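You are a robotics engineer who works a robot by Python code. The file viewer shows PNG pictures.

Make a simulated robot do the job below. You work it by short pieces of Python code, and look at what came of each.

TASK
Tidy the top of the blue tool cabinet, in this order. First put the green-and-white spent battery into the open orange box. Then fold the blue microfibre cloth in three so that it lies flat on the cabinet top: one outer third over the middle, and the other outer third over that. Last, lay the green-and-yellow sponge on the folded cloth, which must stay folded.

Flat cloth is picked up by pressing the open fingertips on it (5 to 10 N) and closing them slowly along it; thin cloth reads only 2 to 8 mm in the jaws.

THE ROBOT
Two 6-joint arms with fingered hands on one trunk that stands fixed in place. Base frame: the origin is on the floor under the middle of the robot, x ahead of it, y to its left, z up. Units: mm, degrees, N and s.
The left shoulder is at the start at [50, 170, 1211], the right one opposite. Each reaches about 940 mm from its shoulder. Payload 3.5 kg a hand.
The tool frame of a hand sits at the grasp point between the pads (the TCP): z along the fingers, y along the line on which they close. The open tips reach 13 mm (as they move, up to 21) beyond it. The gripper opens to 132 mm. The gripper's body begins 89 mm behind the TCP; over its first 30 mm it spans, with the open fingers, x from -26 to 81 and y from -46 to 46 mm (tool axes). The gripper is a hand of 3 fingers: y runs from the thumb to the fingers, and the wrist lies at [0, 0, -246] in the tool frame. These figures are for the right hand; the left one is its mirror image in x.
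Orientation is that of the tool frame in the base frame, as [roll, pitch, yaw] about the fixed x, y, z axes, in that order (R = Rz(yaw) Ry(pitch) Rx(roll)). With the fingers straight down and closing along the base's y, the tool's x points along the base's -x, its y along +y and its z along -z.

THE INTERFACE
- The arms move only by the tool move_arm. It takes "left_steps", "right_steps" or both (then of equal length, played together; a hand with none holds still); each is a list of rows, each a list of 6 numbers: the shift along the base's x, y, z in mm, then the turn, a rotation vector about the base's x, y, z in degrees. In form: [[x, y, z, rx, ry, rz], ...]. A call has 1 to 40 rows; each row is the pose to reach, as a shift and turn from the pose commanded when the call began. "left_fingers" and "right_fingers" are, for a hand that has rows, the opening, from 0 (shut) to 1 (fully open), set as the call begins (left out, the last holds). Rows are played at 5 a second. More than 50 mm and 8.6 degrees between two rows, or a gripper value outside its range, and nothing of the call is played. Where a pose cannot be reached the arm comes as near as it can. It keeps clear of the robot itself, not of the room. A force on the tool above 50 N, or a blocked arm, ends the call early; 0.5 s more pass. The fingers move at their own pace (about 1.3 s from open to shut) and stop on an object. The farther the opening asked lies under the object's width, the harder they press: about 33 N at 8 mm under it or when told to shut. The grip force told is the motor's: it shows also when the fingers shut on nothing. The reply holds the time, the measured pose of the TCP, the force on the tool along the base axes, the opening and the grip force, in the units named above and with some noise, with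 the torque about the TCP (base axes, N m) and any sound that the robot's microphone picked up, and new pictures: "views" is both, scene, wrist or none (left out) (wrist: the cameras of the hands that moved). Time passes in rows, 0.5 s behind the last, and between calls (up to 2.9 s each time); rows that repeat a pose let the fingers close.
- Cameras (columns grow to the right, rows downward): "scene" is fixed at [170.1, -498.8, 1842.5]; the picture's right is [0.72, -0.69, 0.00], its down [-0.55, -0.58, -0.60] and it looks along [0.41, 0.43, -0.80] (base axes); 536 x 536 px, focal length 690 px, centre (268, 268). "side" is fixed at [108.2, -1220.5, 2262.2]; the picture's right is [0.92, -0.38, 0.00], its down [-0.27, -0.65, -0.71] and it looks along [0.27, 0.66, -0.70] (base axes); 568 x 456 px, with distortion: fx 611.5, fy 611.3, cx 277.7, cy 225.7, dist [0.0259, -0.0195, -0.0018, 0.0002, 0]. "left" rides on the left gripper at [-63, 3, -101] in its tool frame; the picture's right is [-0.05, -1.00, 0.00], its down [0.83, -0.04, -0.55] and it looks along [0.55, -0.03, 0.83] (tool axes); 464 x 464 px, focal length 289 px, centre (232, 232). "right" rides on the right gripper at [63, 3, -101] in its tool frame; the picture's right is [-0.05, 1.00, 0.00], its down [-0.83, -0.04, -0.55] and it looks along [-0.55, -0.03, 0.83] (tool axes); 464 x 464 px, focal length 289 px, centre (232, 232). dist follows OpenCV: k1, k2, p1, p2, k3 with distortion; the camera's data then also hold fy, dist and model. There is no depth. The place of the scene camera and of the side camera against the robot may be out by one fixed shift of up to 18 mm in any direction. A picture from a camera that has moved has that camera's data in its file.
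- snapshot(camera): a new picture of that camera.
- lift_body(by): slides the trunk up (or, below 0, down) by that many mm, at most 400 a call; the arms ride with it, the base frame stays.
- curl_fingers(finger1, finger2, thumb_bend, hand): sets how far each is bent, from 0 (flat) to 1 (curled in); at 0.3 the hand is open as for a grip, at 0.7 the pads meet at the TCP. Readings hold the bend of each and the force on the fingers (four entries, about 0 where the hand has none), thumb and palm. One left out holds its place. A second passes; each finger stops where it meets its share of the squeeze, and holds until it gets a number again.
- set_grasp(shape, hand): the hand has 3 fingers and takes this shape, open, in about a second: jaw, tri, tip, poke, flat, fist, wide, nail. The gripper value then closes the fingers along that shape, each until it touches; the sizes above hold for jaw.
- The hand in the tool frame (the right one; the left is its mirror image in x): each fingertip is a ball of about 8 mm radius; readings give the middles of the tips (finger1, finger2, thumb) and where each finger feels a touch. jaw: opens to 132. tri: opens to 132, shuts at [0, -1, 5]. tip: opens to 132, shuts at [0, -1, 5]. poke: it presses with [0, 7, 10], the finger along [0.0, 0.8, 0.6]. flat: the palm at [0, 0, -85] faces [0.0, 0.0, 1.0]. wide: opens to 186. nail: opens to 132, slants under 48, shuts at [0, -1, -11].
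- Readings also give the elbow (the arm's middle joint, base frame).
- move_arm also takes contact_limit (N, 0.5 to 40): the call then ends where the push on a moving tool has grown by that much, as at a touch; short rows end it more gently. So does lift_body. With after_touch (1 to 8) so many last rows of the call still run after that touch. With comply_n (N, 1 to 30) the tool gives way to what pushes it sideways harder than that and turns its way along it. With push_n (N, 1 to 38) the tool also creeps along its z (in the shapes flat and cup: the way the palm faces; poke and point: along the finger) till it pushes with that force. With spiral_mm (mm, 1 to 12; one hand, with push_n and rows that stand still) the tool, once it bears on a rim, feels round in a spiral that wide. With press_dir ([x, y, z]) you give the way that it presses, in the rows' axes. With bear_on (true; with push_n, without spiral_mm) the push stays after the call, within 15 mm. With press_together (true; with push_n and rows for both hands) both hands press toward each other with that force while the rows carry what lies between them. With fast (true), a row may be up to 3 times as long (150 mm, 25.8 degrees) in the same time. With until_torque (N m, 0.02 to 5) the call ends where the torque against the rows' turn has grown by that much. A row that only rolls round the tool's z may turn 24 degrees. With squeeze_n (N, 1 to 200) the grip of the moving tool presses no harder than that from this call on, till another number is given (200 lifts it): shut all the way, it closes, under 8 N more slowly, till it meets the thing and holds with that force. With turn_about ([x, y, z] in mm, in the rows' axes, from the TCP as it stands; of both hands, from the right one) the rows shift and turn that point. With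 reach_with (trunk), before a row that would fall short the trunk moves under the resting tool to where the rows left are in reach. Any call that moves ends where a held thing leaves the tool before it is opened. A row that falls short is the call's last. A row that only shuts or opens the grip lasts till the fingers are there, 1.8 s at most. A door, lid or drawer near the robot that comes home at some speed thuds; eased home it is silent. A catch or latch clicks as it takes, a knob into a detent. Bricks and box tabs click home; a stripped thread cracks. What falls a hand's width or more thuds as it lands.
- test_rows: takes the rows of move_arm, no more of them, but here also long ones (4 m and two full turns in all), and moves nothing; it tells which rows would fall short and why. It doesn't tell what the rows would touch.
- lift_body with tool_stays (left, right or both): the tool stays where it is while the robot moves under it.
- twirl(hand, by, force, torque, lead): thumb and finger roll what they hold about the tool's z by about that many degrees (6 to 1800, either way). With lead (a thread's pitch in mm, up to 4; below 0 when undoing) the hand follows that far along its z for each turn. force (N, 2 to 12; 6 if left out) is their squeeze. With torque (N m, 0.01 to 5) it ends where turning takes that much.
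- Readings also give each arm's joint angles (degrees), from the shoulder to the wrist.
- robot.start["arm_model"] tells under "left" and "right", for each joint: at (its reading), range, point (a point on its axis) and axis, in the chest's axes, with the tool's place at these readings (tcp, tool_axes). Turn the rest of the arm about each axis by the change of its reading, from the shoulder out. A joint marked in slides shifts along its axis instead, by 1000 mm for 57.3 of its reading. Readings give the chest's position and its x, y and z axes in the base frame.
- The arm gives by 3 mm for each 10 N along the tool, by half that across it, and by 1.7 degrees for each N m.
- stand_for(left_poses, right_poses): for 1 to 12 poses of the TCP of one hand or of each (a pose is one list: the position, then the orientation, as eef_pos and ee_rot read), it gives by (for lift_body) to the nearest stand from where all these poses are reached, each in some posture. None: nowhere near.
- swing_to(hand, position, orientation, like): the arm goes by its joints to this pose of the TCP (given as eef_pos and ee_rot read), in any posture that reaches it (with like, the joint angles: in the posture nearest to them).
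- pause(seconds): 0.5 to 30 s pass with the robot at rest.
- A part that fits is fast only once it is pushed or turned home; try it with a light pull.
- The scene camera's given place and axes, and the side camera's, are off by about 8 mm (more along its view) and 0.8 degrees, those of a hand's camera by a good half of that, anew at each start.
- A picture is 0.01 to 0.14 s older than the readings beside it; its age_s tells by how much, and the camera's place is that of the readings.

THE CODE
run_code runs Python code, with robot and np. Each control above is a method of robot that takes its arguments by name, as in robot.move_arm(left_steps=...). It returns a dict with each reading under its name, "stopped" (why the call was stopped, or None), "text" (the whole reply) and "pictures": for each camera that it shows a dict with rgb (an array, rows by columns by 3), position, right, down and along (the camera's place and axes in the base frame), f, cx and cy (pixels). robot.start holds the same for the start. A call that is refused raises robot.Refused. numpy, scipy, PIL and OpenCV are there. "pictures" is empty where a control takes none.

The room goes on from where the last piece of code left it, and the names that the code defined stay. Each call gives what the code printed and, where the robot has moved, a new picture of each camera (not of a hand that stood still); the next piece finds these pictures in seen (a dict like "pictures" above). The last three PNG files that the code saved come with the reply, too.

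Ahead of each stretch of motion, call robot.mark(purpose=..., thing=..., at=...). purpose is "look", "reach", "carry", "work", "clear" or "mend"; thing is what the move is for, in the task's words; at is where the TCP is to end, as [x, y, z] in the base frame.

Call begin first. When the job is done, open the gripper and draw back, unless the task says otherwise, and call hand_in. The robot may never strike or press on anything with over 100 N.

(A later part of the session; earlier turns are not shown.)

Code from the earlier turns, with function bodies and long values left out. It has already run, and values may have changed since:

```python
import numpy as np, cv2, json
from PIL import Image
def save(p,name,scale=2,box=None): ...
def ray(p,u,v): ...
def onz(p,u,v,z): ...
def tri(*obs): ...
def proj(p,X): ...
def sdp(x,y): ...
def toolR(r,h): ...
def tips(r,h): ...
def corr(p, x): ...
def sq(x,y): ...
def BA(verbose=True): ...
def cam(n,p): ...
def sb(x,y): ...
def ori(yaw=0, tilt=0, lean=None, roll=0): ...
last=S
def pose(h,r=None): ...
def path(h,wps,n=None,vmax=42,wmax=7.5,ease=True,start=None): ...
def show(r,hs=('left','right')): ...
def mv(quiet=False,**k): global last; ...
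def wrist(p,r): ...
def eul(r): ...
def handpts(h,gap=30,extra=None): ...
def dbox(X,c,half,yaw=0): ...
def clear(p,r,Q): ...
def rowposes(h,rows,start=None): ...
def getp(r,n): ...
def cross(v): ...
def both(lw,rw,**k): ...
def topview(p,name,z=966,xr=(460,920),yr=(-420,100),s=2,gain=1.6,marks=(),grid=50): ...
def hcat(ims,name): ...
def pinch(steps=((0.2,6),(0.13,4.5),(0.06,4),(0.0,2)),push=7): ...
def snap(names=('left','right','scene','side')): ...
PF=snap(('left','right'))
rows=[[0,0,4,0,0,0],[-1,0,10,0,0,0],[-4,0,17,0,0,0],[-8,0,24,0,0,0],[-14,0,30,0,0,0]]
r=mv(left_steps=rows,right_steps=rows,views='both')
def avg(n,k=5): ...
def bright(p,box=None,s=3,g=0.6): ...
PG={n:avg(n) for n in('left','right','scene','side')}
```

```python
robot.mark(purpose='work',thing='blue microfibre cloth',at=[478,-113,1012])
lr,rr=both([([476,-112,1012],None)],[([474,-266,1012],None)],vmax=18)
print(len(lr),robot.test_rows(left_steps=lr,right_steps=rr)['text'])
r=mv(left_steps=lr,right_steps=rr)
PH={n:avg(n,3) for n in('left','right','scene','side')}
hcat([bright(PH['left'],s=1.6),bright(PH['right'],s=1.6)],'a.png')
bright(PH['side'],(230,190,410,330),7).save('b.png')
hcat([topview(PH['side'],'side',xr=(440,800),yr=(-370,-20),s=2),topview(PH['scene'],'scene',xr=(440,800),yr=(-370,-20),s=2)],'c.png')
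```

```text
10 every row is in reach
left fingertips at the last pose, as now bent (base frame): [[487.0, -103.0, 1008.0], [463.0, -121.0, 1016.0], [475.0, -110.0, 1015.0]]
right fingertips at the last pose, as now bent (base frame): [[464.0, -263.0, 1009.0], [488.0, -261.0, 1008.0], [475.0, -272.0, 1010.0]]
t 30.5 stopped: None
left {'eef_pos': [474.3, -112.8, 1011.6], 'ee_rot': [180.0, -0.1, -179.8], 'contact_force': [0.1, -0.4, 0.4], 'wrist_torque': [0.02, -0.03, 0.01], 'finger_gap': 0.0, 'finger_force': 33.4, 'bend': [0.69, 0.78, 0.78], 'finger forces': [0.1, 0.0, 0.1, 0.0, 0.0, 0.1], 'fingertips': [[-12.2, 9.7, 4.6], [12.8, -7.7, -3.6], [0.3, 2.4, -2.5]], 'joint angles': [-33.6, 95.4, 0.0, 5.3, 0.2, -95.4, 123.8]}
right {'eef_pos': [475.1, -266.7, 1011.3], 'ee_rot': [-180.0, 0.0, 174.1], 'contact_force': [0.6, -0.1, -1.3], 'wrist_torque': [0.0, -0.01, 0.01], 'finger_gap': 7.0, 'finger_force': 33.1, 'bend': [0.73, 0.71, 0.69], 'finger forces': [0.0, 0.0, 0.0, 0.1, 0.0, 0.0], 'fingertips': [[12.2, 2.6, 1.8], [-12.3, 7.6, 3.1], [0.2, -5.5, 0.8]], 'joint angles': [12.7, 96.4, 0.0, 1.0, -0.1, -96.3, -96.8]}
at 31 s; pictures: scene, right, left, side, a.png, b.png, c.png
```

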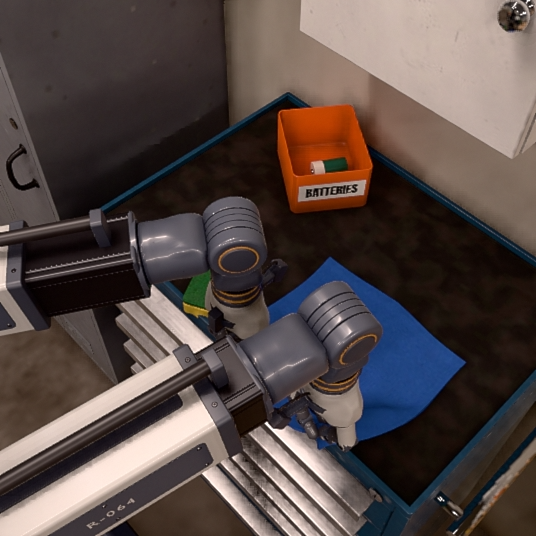

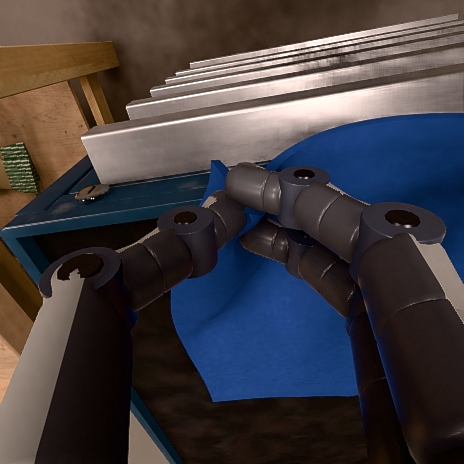

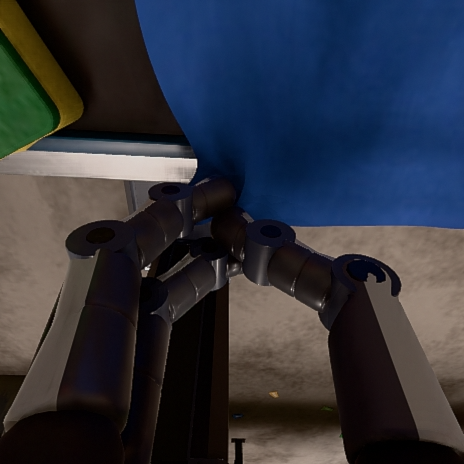

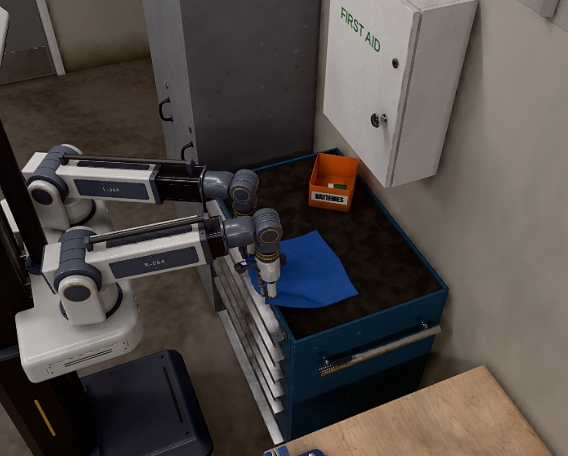

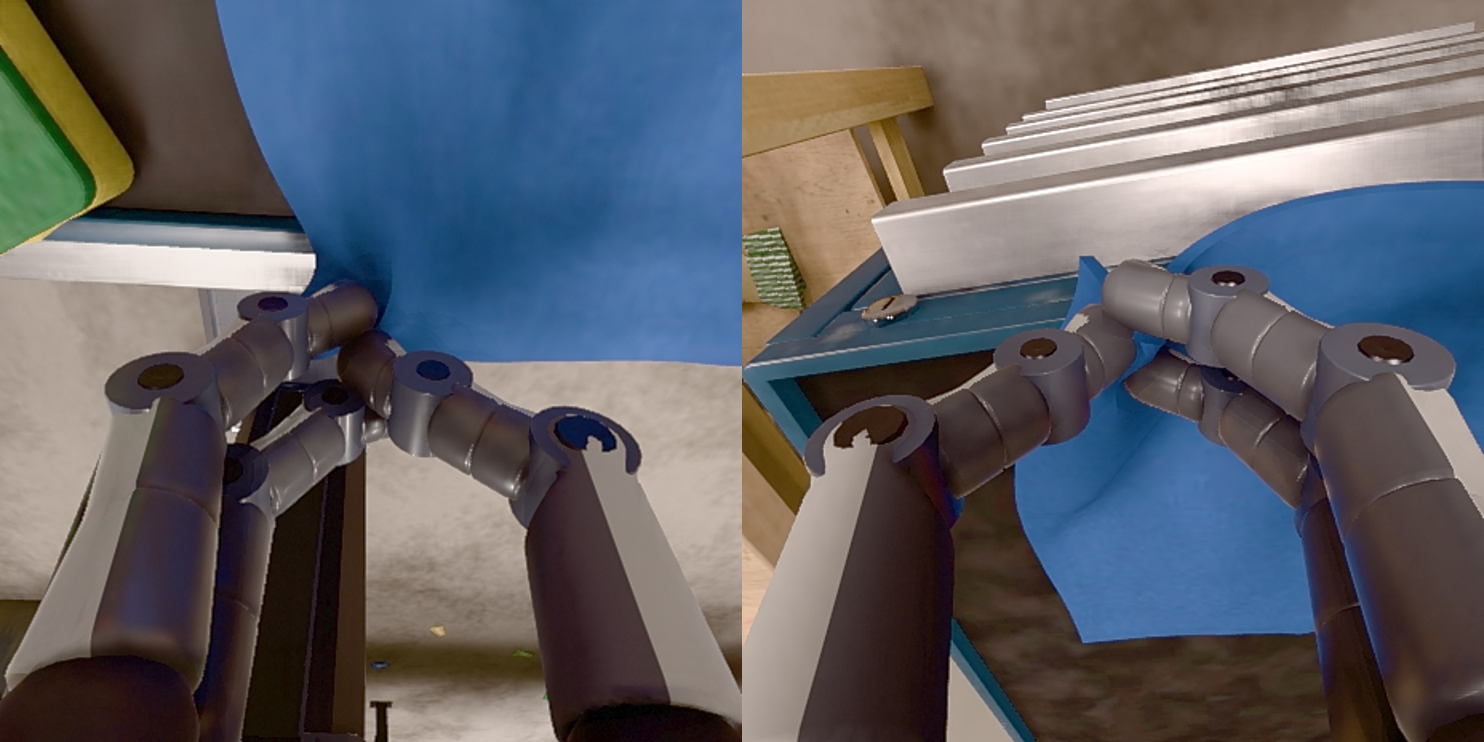

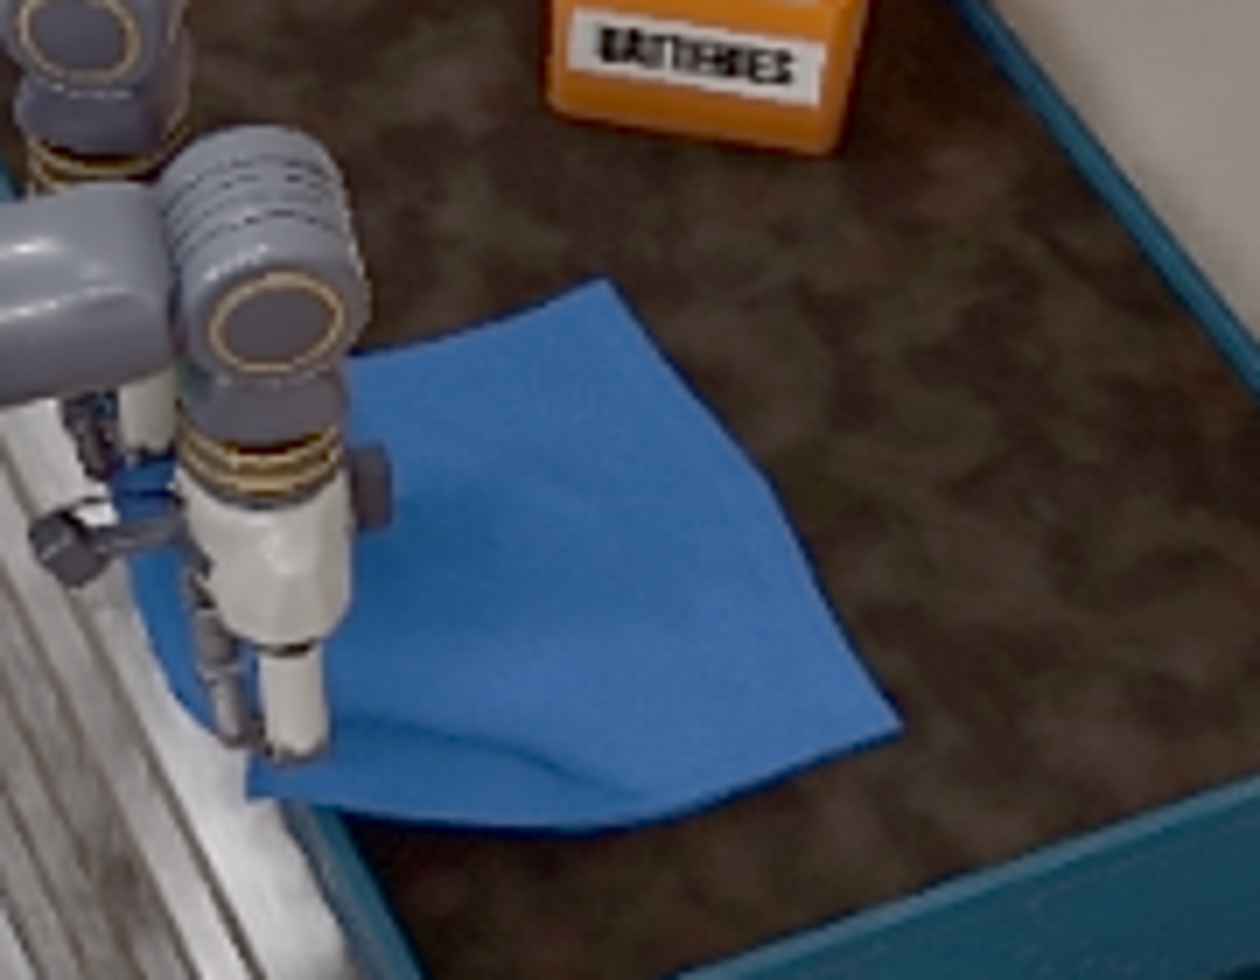

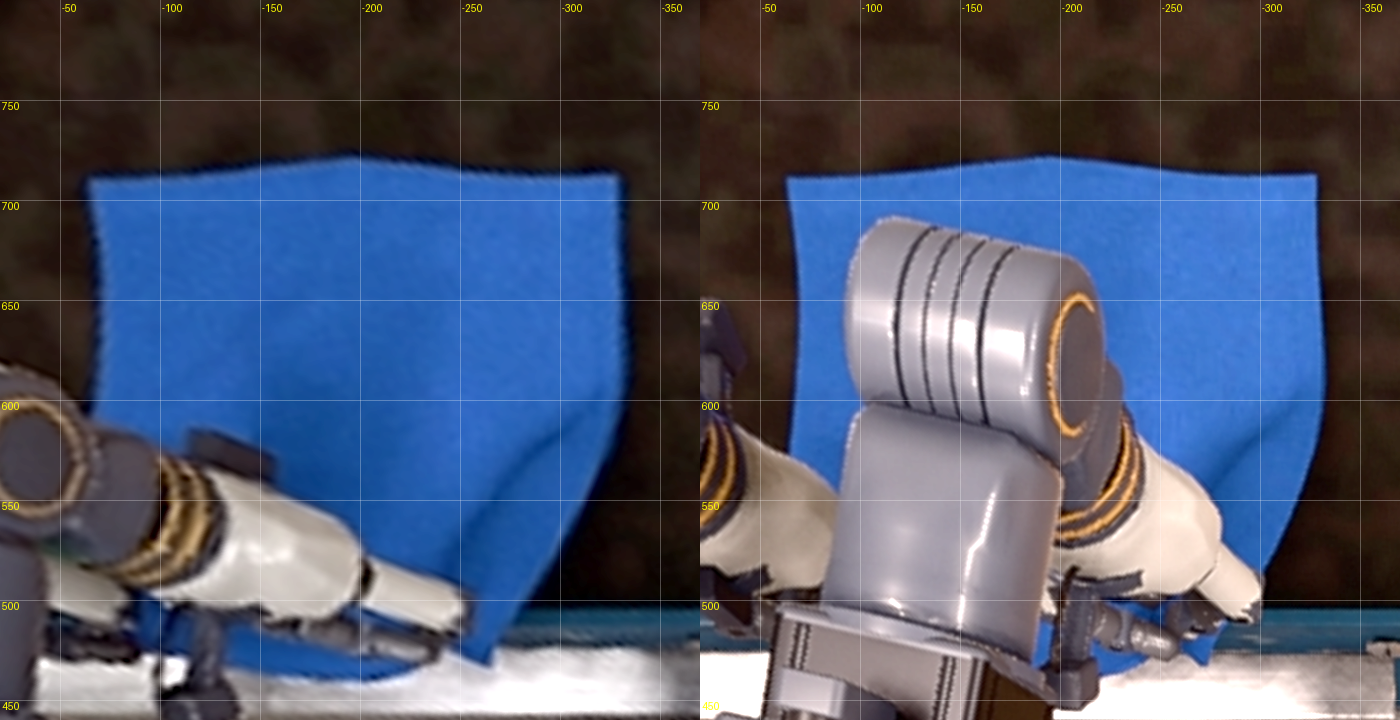

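```python
robot.mark(purpose='work',thing='blue microfibre cloth',at=[600,-113,995])
lr,rr=both([([503,-113,1036],ori(0,-12,0)),([556,-113,1036],ori(0,-27,0))],[([503,-272,1036],ori(-4,-12,0)),([556,-277,1036],ori(-2,-27,0))],vmax=14,wmax=4)
print(len(lr),robot.test_rows(left_steps=lr,right_steps=rr)['text'])
r=mv(left_steps=lr,right_steps=rr)
def look(xr=(470,760),yr=(-360,-30),z=968):
    P={n:avg(n,3) for n in('left','right','scene','side')}
    hcat([bright(P['left'],s=1.6),bright(P['right'],s=1.6)],'a.png')
    hcat([bright(P['side'],(240,210,380,320),6),bright(P['scene'],(240,230,490,470),2.8)],'b.png')
    hcat([topview(P['side'],'side',z=z,xr=xr,yr=yr,s=2),topview(P['scene'],'scene',z=z,xr=xr,yr=yr,s=2)],'c.png')
    return P
PI=look()
```

```text
8 left hand would fall short: row 7, 8 (row 7: joint 5 at its end (1 is at the shoulder); short by 5.0 mm and 1.0 degrees; no clear posture reaches the last pose from here; it does with the tool turned by [0.0, -15.0, 0.0] degrees about the base axes; with reach_with the robot looks for a place from which the rows are in reach)
right hand would fall short: row 6, 7, 8 (row 6: joint 5 at its end (1 is at the shoulder); short by 4.0 mm and 2.0 degrees; no clear posture reaches the last pose from here; it does with the tool turned by [9.0, -11.0, -5.0] degrees about the base axes; with reach_with the robot looks for a place from which the rows are in reach)
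left fingertips at the last pose, as now bent (base frame): [[565.0, -103.0, 1027.0], [548.0, -121.0, 1045.0], [558.0, -110.0, 1039.0]]
right fingertips at the last pose, as now bent (base frame): [[545.0, -274.0, 1039.0], [566.0, -271.0, 1028.0], [556.0, -282.0, 1035.0]]
t 32.4 stopped: None
left {'eef_pos': [535.8, -112.0, 1036.2], 'ee_rot': [-179.9, -21.6, 179.8], 'contact_force': [-0.1, 1.6, -0.7], 'wrist_torque': [0.03, 0.0, 0.0], 'finger_gap': 0.0, 'finger_force': 32.6, 'bend': [0.69, 0.78, 0.78], 'finger forces': [0.1, 0.1, 0.0, 0.1, 0.0, 0.0], 'fingertips': [[-11.8, 8.8, 4.5], [12.8, -7.7, -3.6], [0.3, 2.4, -2.5]], 'joint angles': [-26.0, 95.0, 0.0, 12.8, 10.2, -114.2, 118.5]}
right {'eef_pos': [530.2, -275.4, 1034.9], 'ee_rot': [-178.7, -19.8, 176.8], 'contact_force': [-0.1, 0.3, 0.5], 'wrist_torque': [0.0, 0.01, 0.02], 'finger_gap': 6.5, 'finger_force': 33.1, 'bend': [0.73, 0.71, 0.69], 'finger forces': [0.0, 0.0, 0.0, 0.0, 0.0, 0.0], 'fingertips': [[11.7, 1.7, 2.4], [-12.3, 7.6, 3.1], [0.2, -5.5, 0.8]], 'joint angles': [10.4, 95.7, 0.0, 8.9, -4.2, -115.0, -98.7]}
at 32 s; pictures: scene, right, left, side, a.png, b.png, c.png
```

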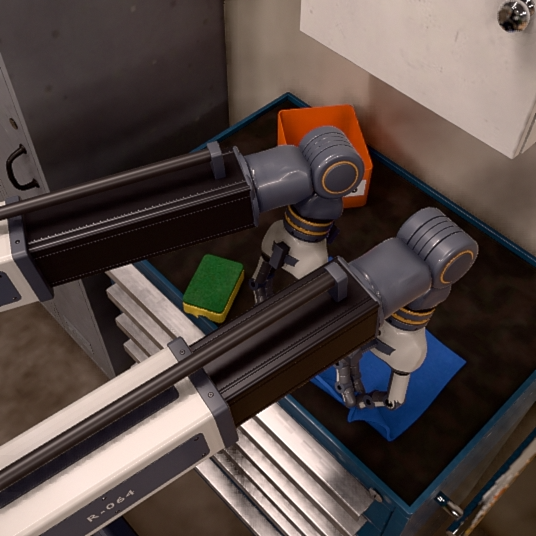

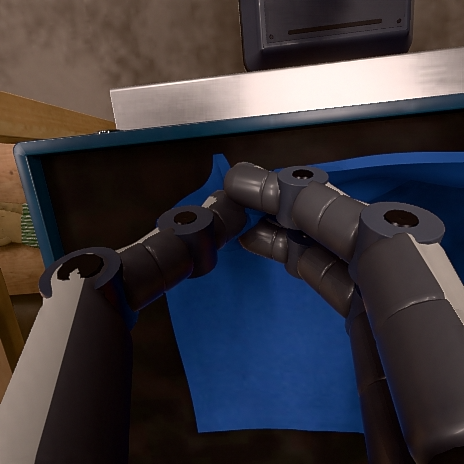

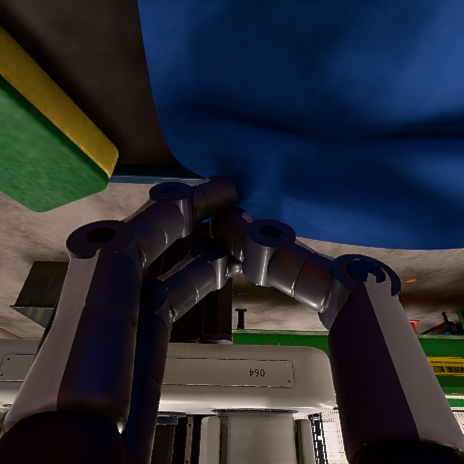

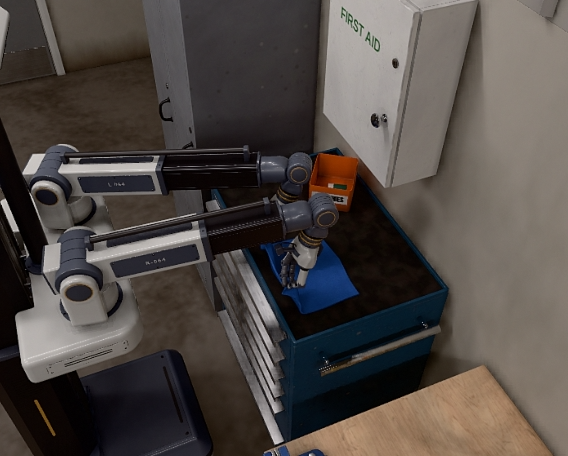

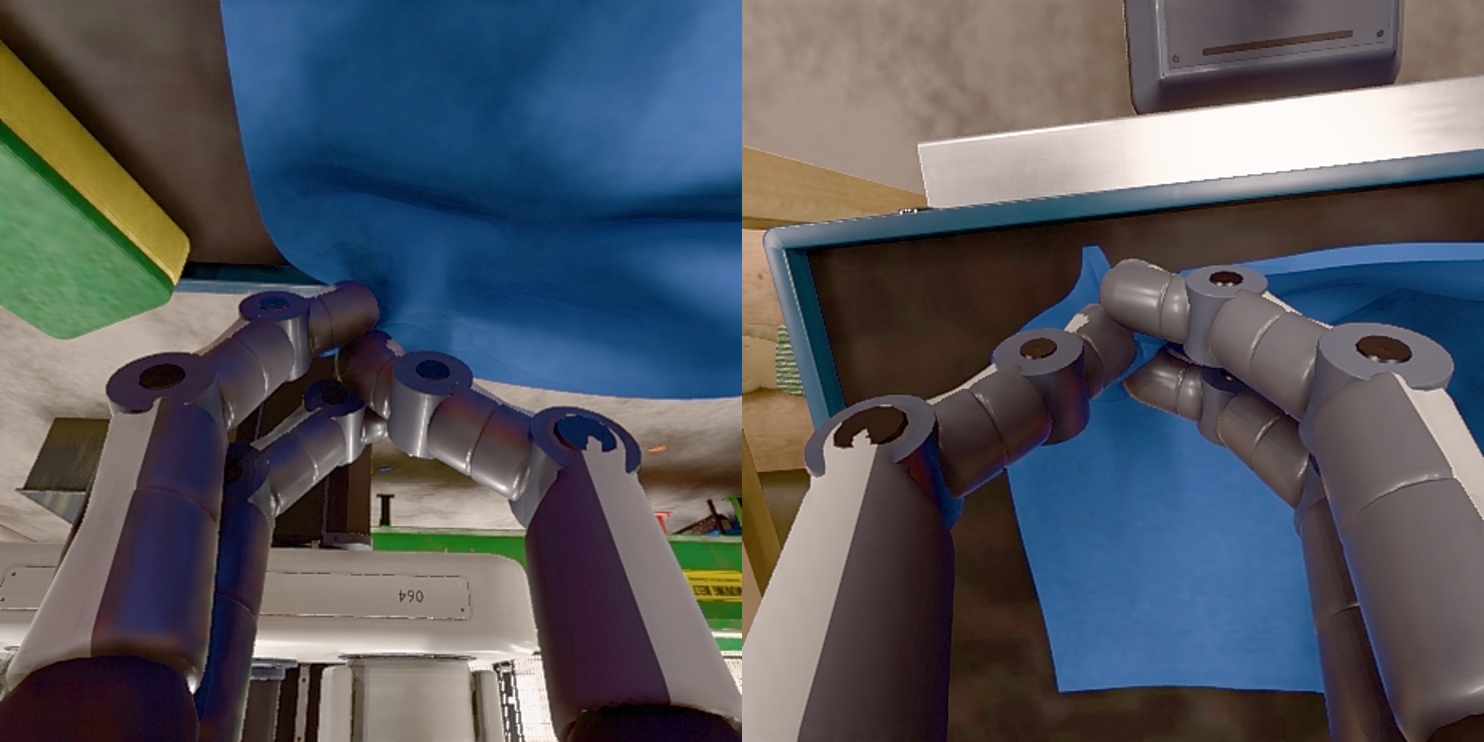

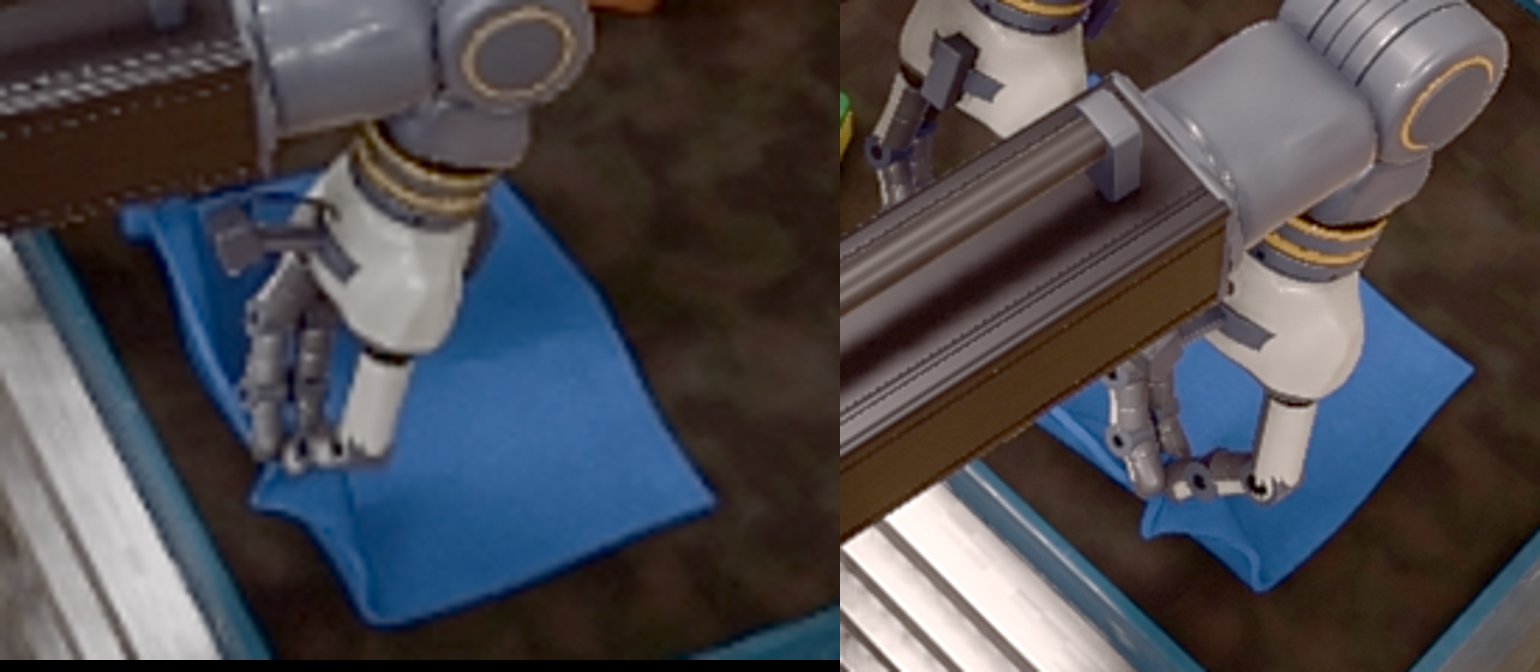

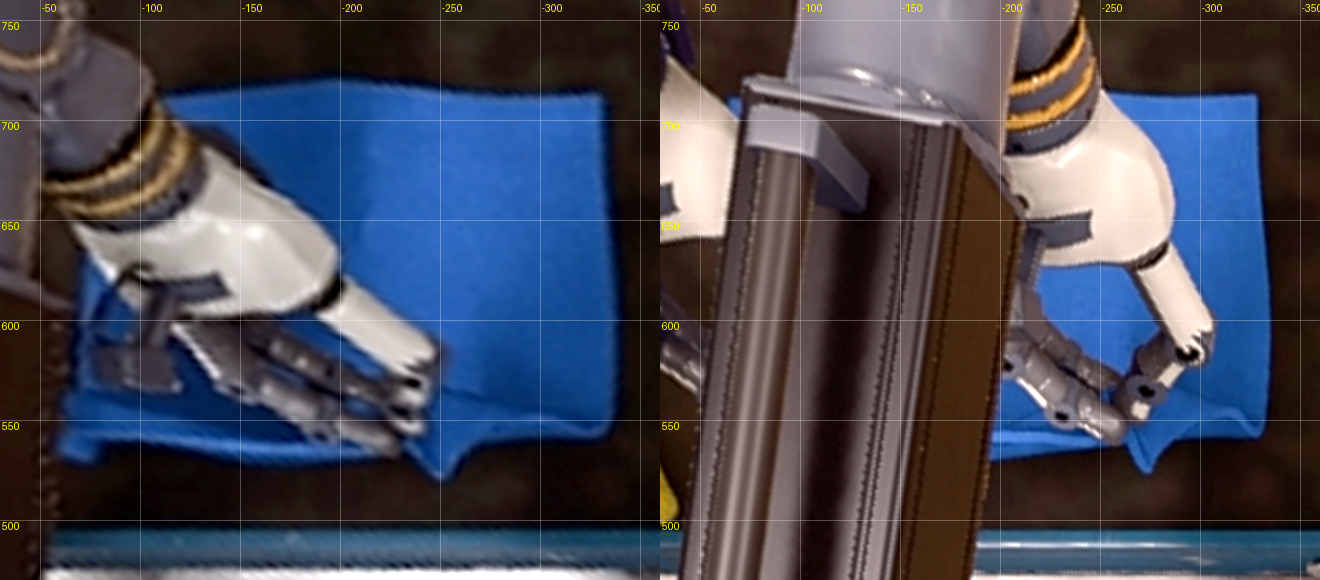

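```python
print(last['text'][:600])
Lk,Rk,Sk,Dk=[cam(n,PI[n]) for n in('left','right','scene','side')]
def curve_tri(pa,uva,pb,polyb):
    # point on ray of pa whose projection in pb lies on polyline
    o,d=ray(pa,*uva);t=np.arange(30,1700,0.5);X=o+t[:,None]*d;m=(X[:,2]>955)&(X[:,2]<1100);X=X[m]
    uv=proj(pb,X);pl=np.array(polyb,float);pl=np.vstack([np.linspace(a,b,30) for a,b in zip(pl[:-1],pl[1:])])
    dd=np.linalg.norm(uv[:,None]-pl[None],axis=2).min(1);i=dd.argmin();return X[i].round(1),dd[i].round(1)
for uv in[(320,240),(360,246),(400,249),(440,249)]:
    print(curve_tri(Lk,uv,Rk,[(280,170),(340,160),(400,153),(463,152)]),curve_tri(Lk,uv,Dk,[(266,250),(270,267),(274,275),(280,284)]))
print('right corner',tri((Rk,219,154),(Dk,282,293.5),(Sk,348.5,420.5)))
print('bend right',tri((Dk,303,314),(Sk,390,440)))
print(tips(last,'left'),tips(last,'right'))
```

```text
clock: 32.4
left_eef_pos: [535.8, -112.0, 1036.2]
left_ee_rot: [-179.9, -21.6, 179.8]
left_contact_force: [-0.1, 1.6, -0.7]
left_wrist_torque: [0.03, 0.0, 0.0]
left_finger_gap: 0.0
left_finger_force: 32.6
left_shape: jaw
left_bend: [0.69, 0.78, 0.78]
left_finger forces: [0.1, 0.1, 0.0, 0.1, 0.0, 0.0]
left_fingertips: [[-11.8, 8.8, 4.5], [12.8, -7.7, -3.6], [0.3, 2.4, -2.5]]
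left_joint angles: [-26.0, 95.0, 0.0, 12.8, 10.2, -114.2, 118.5]
left_elbow: [536.4, -64.7, 1257.6]
right_eef_pos: [530.2, -275.4, 1034.9]
right_ee_rot: [-178.7, -19.8, 176.8]
right_contact_force: [-0.1, 0.3, 0.5]
right_wri
(array([ 496.8, -163.5, 1017.2]), np.float64(76.3)) (array([ 516.5, -155.6, 1030.4]), np.float64(0.1))
(array([ 506.3, -181. , 1026.4]), np.float64(35.1)) (array([ 511.6, -177.9, 1029.8]), np.float64(0.2))
(array([ 514.5, -196.5, 1032.5]), np.float64(0.4)) (array([ 508. , -201.3, 1028.4]), np.float64(0.1))
(array([ 512.7, -219.1, 1030.4]), np.float64(0.9)) (array([ 507.4, -223.9, 1027. ]), np.float64(0.1))
right corner (array([ 506.8, -282.6, 1013.1]), [0.6, 0.4, 0.6])
bend right (array([ 548.2, -327.2,  958.9]), [0.3, 0.3])
[[ 545.13978414 -103.24041595 1027.65786213]
 [ 525.20226295 -119.65675873 1044.27167982]
 [ 536.44822392 -109.59788842 1038.6309804 ]] [[ 518.47615352 -273.09685326 1036.56941271]
 [ 541.06850121 -268.46817465 1027.65531376]
 [ 529.47586862 -280.88486431 1034.33264013]]
at 32 s; pictures: none, as the robot has not moved
```

```python
lr,rr=both([([562,-112,1026],ori(0,-19,0)),([587,-112,1002],ori(0,-19,0))],[([560,-279,1026],ori(-2,-19,0)),([587,-281,1002],ori(-2,-19,0))],vmax=13,wmax=4)
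t=robot.test_rows(left_steps=lr,right_steps=rr)['text'];print(len(lr),t)
if t.startswith('every row'):
    r=mv(left_steps=lr,right_steps=rr)
    PJ=look()
```

```text
6 every row is in reach
left fingertips at the last pose, as now bent (base frame): [[597.0, -104.0, 994.0], [577.0, -121.0, 1009.0], [588.0, -110.0, 1005.0]]
right fingertips at the last pose, as now bent (base frame): [[576.0, -279.0, 1004.0], [599.0, -274.0, 995.0], [588.0, -286.0, 1001.0]]
t 34.2 stopped: None
left {'eef_pos': [586.7, -112.8, 1003.4], 'ee_rot': [179.8, -19.0, -179.6], 'contact_force': [0.2, 0.1, 0.5], 'wrist_torque': [0.03, 0.03, 0.03], 'finger_gap': 0.0, 'finger_force': 32.9, 'bend': [0.69, 0.78, 0.78], 'finger forces': [0.0, 0.1, 0.0, 0.1, 0.0, 0.0], 'fingertips': [[-11.8, 8.8, 4.5], [12.8, -7.7, -3.6], [0.3, 2.4, -2.5]], 'joint angles': [-24.6, 92.2, 0.0, 14.8, 8.3, -109.4, 116.6]}
right {'eef_pos': [587.3, -280.8, 1001.8], 'ee_rot': [-179.1, -19.1, 177.9], 'contact_force': [0.4, -0.3, 0.0], 'wrist_torque': [0.01, -0.02, 0.02], 'finger_gap': 6.5, 'finger_force': 33.2, 'bend': [0.73, 0.71, 0.69], 'finger forces': [0.0, 0.0, 0.0, 0.0, 0.0, 0.0], 'fingertips': [[11.7, 1.7, 2.4], [-12.3, 7.6, 3.1], [0.2, -5.5, 0.8]], 'joint angles': [10.0, 92.4, 0.0, 11.9, -3.8, -111.1, -98.8]}
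at 36 s; pictures: scene, right, left, side, a.png, b.png, c.png
```

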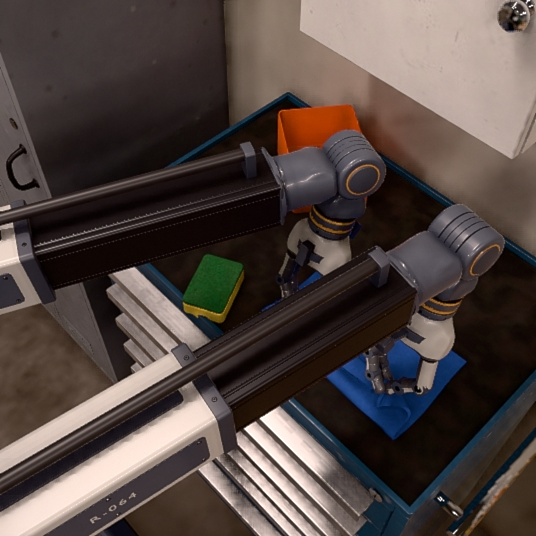

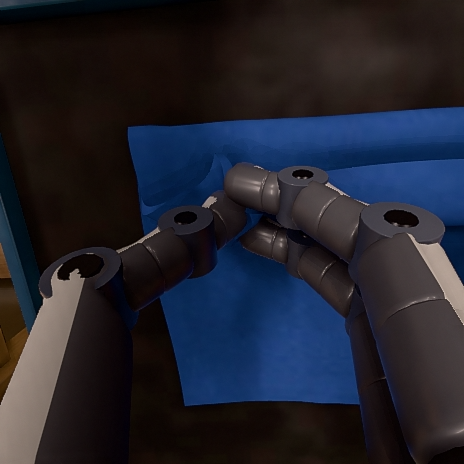

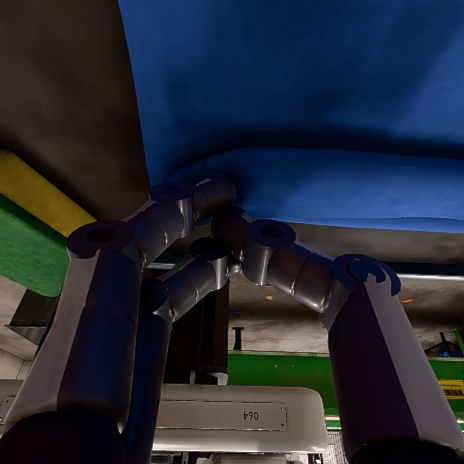

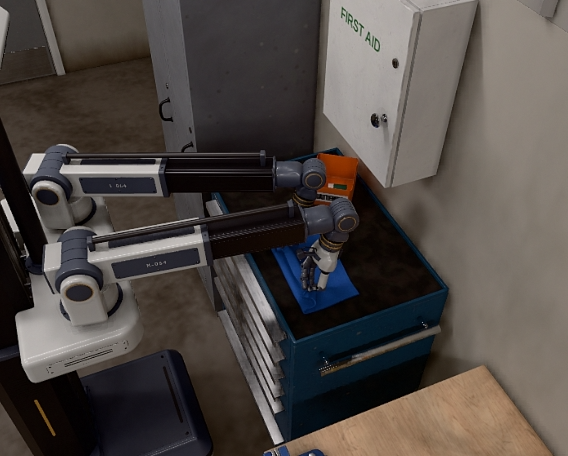

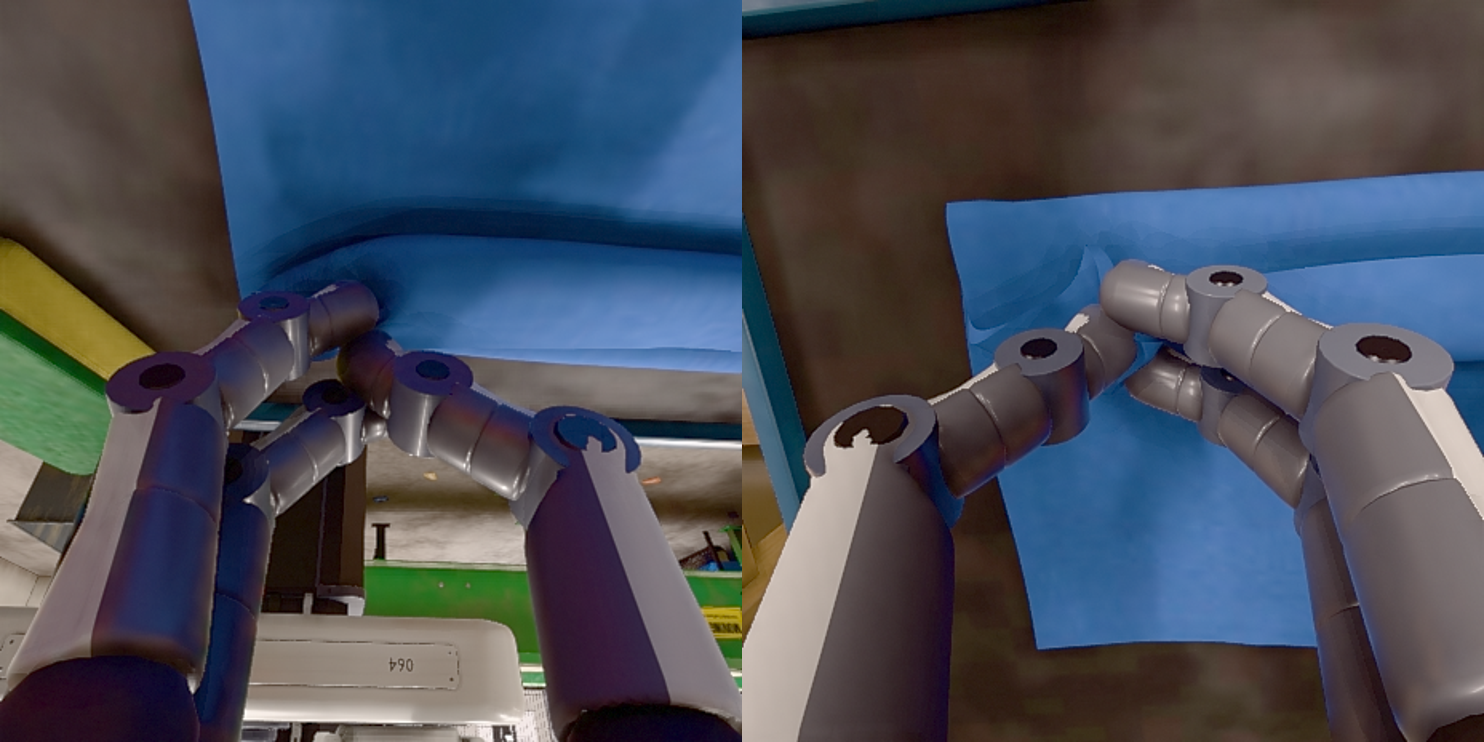

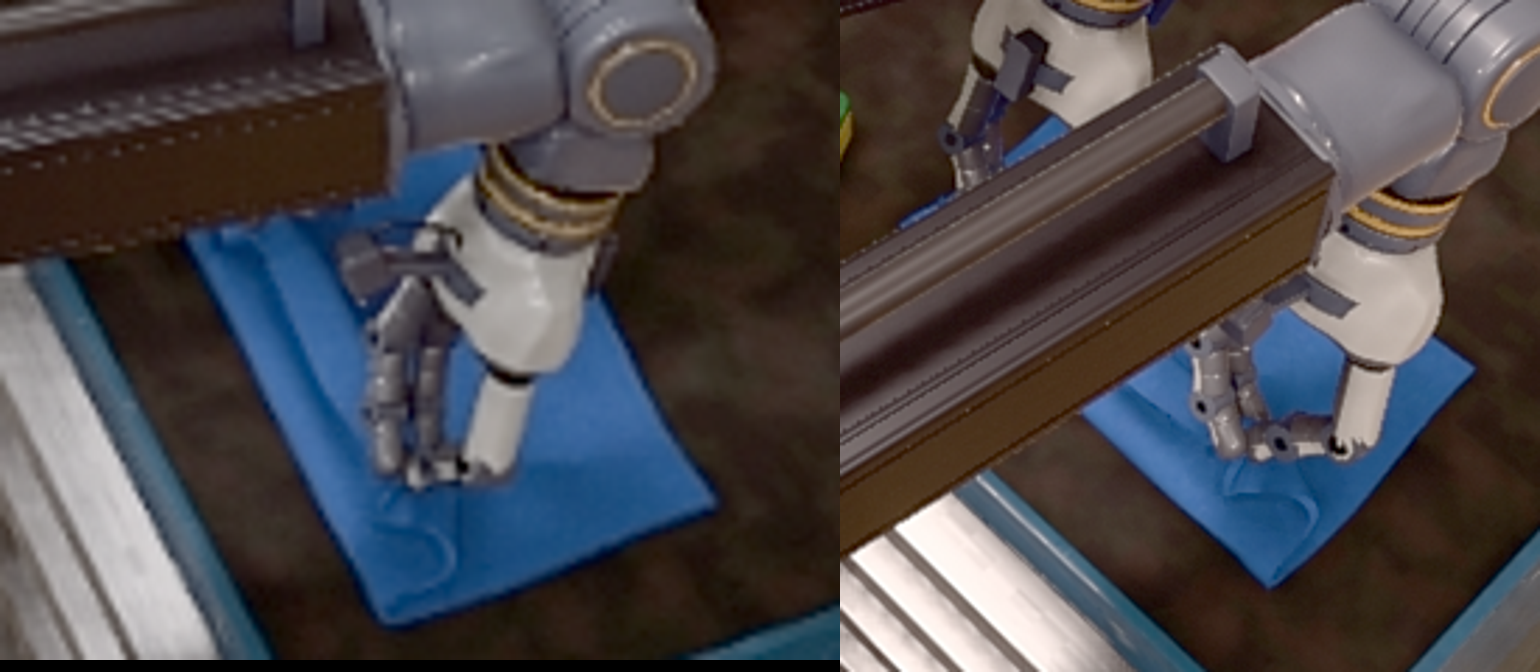

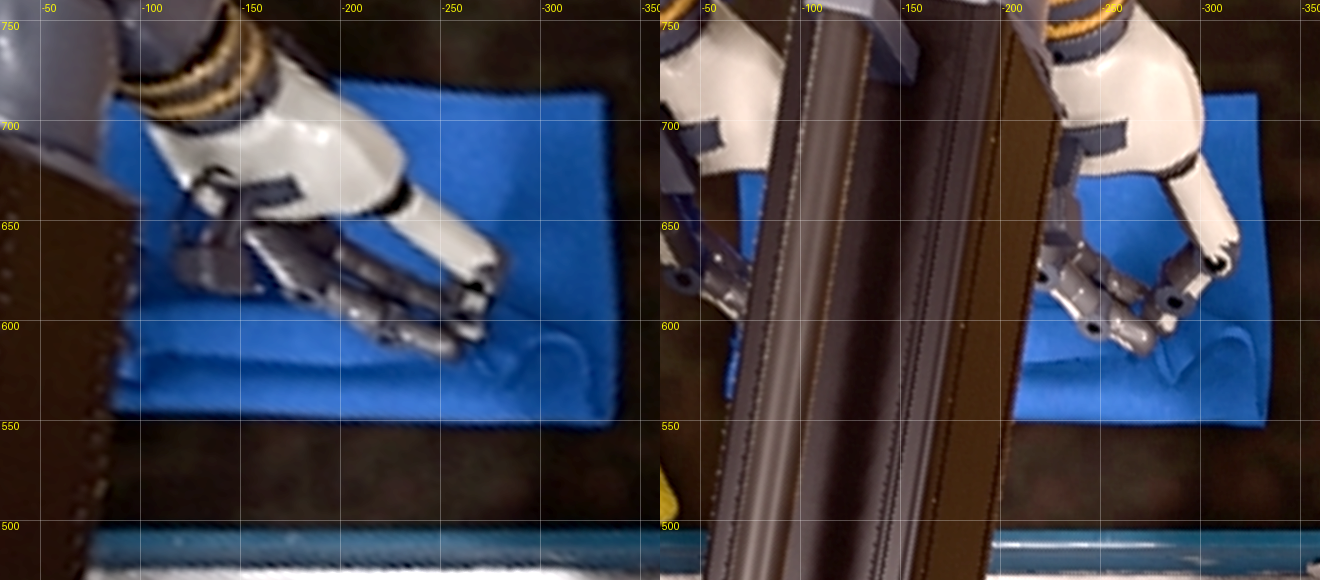

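```python
robot.mark(purpose='clear',thing='blue microfibre cloth',at=[660,-108,1045])
lr,rr=both([([612,-111,1006],ori(0,-14,0)),([665,-104,1045],ori(0,0,0))],[([612,-283,1005],ori(-1,-14,0)),([665,-288,1045],ori(0,0,0))],vmax=14,wmax=4)
lr=[[0]*6]+lr;rr=[[0]*6]+rr
t=robot.test_rows(left_steps=lr,right_steps=rr)['text'];print(len(lr),t)
if t.startswith('every row'):
    r=mv(left_steps=lr,right_steps=rr,left_fingers=0.26,right_fingers=0.26)
    PK=look()
```

```text
9 every row is in reach
left fingertips at the last pose, as now bent (base frame): [[678.0, -95.0, 1039.0], [653.0, -112.0, 1047.0], [666.0, -101.0, 1046.0]]
right fingertips at the last pose, as now bent (base frame): [[654.0, -286.0, 1043.0], [678.0, -281.0, 1042.0], [666.0, -293.0, 1045.0]]
t 38.9 stopped: None
left {'eef_pos': [665.8, -104.1, 1045.1], 'ee_rot': [-179.9, -0.1, -180.0], 'contact_force': [-0.2, 0.3, 0.7], 'wrist_torque': [-0.02, -0.04, -0.01], 'finger_gap': 35.2, 'finger_force': 0.1, 'bend': [0.6, 0.6, 0.59], 'finger forces': [0.1, 0.0, 0.0, 0.0, 0.0, 0.0], 'fingertips': [[-12.1, 24.7, 4.6], [11.8, 25.1, 5.2], [1.0, -27.3, 4.0]], 'joint angles': [-23.9, 96.8, 0.0, 14.7, 0.1, -96.8, 113.9]}
right {'eef_pos': [666.0, -289.1, 1045.7], 'ee_rot': [179.7, -0.3, -179.8], 'contact_force': [-0.2, 0.0, 0.3], 'wrist_torque': [-0.02, 0.0, -0.01], 'finger_gap': 33.8, 'finger_force': 0.0, 'bend': [0.6, 0.59, 0.6], 'finger forces': [0.0, 0.0, 0.1, 0.1, 0.0, 0.1], 'fingertips': [[12.6, 25.4, 4.6], [-13.0, 26.2, 5.8], [0.2, -26.7, 3.7]], 'joint angles': [10.9, 97.5, 0.0, 12.2, 0.2, -97.8, -101.0]}
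at 39 s; pictures: scene, right, left, side, a.png, b.png, c.png
```

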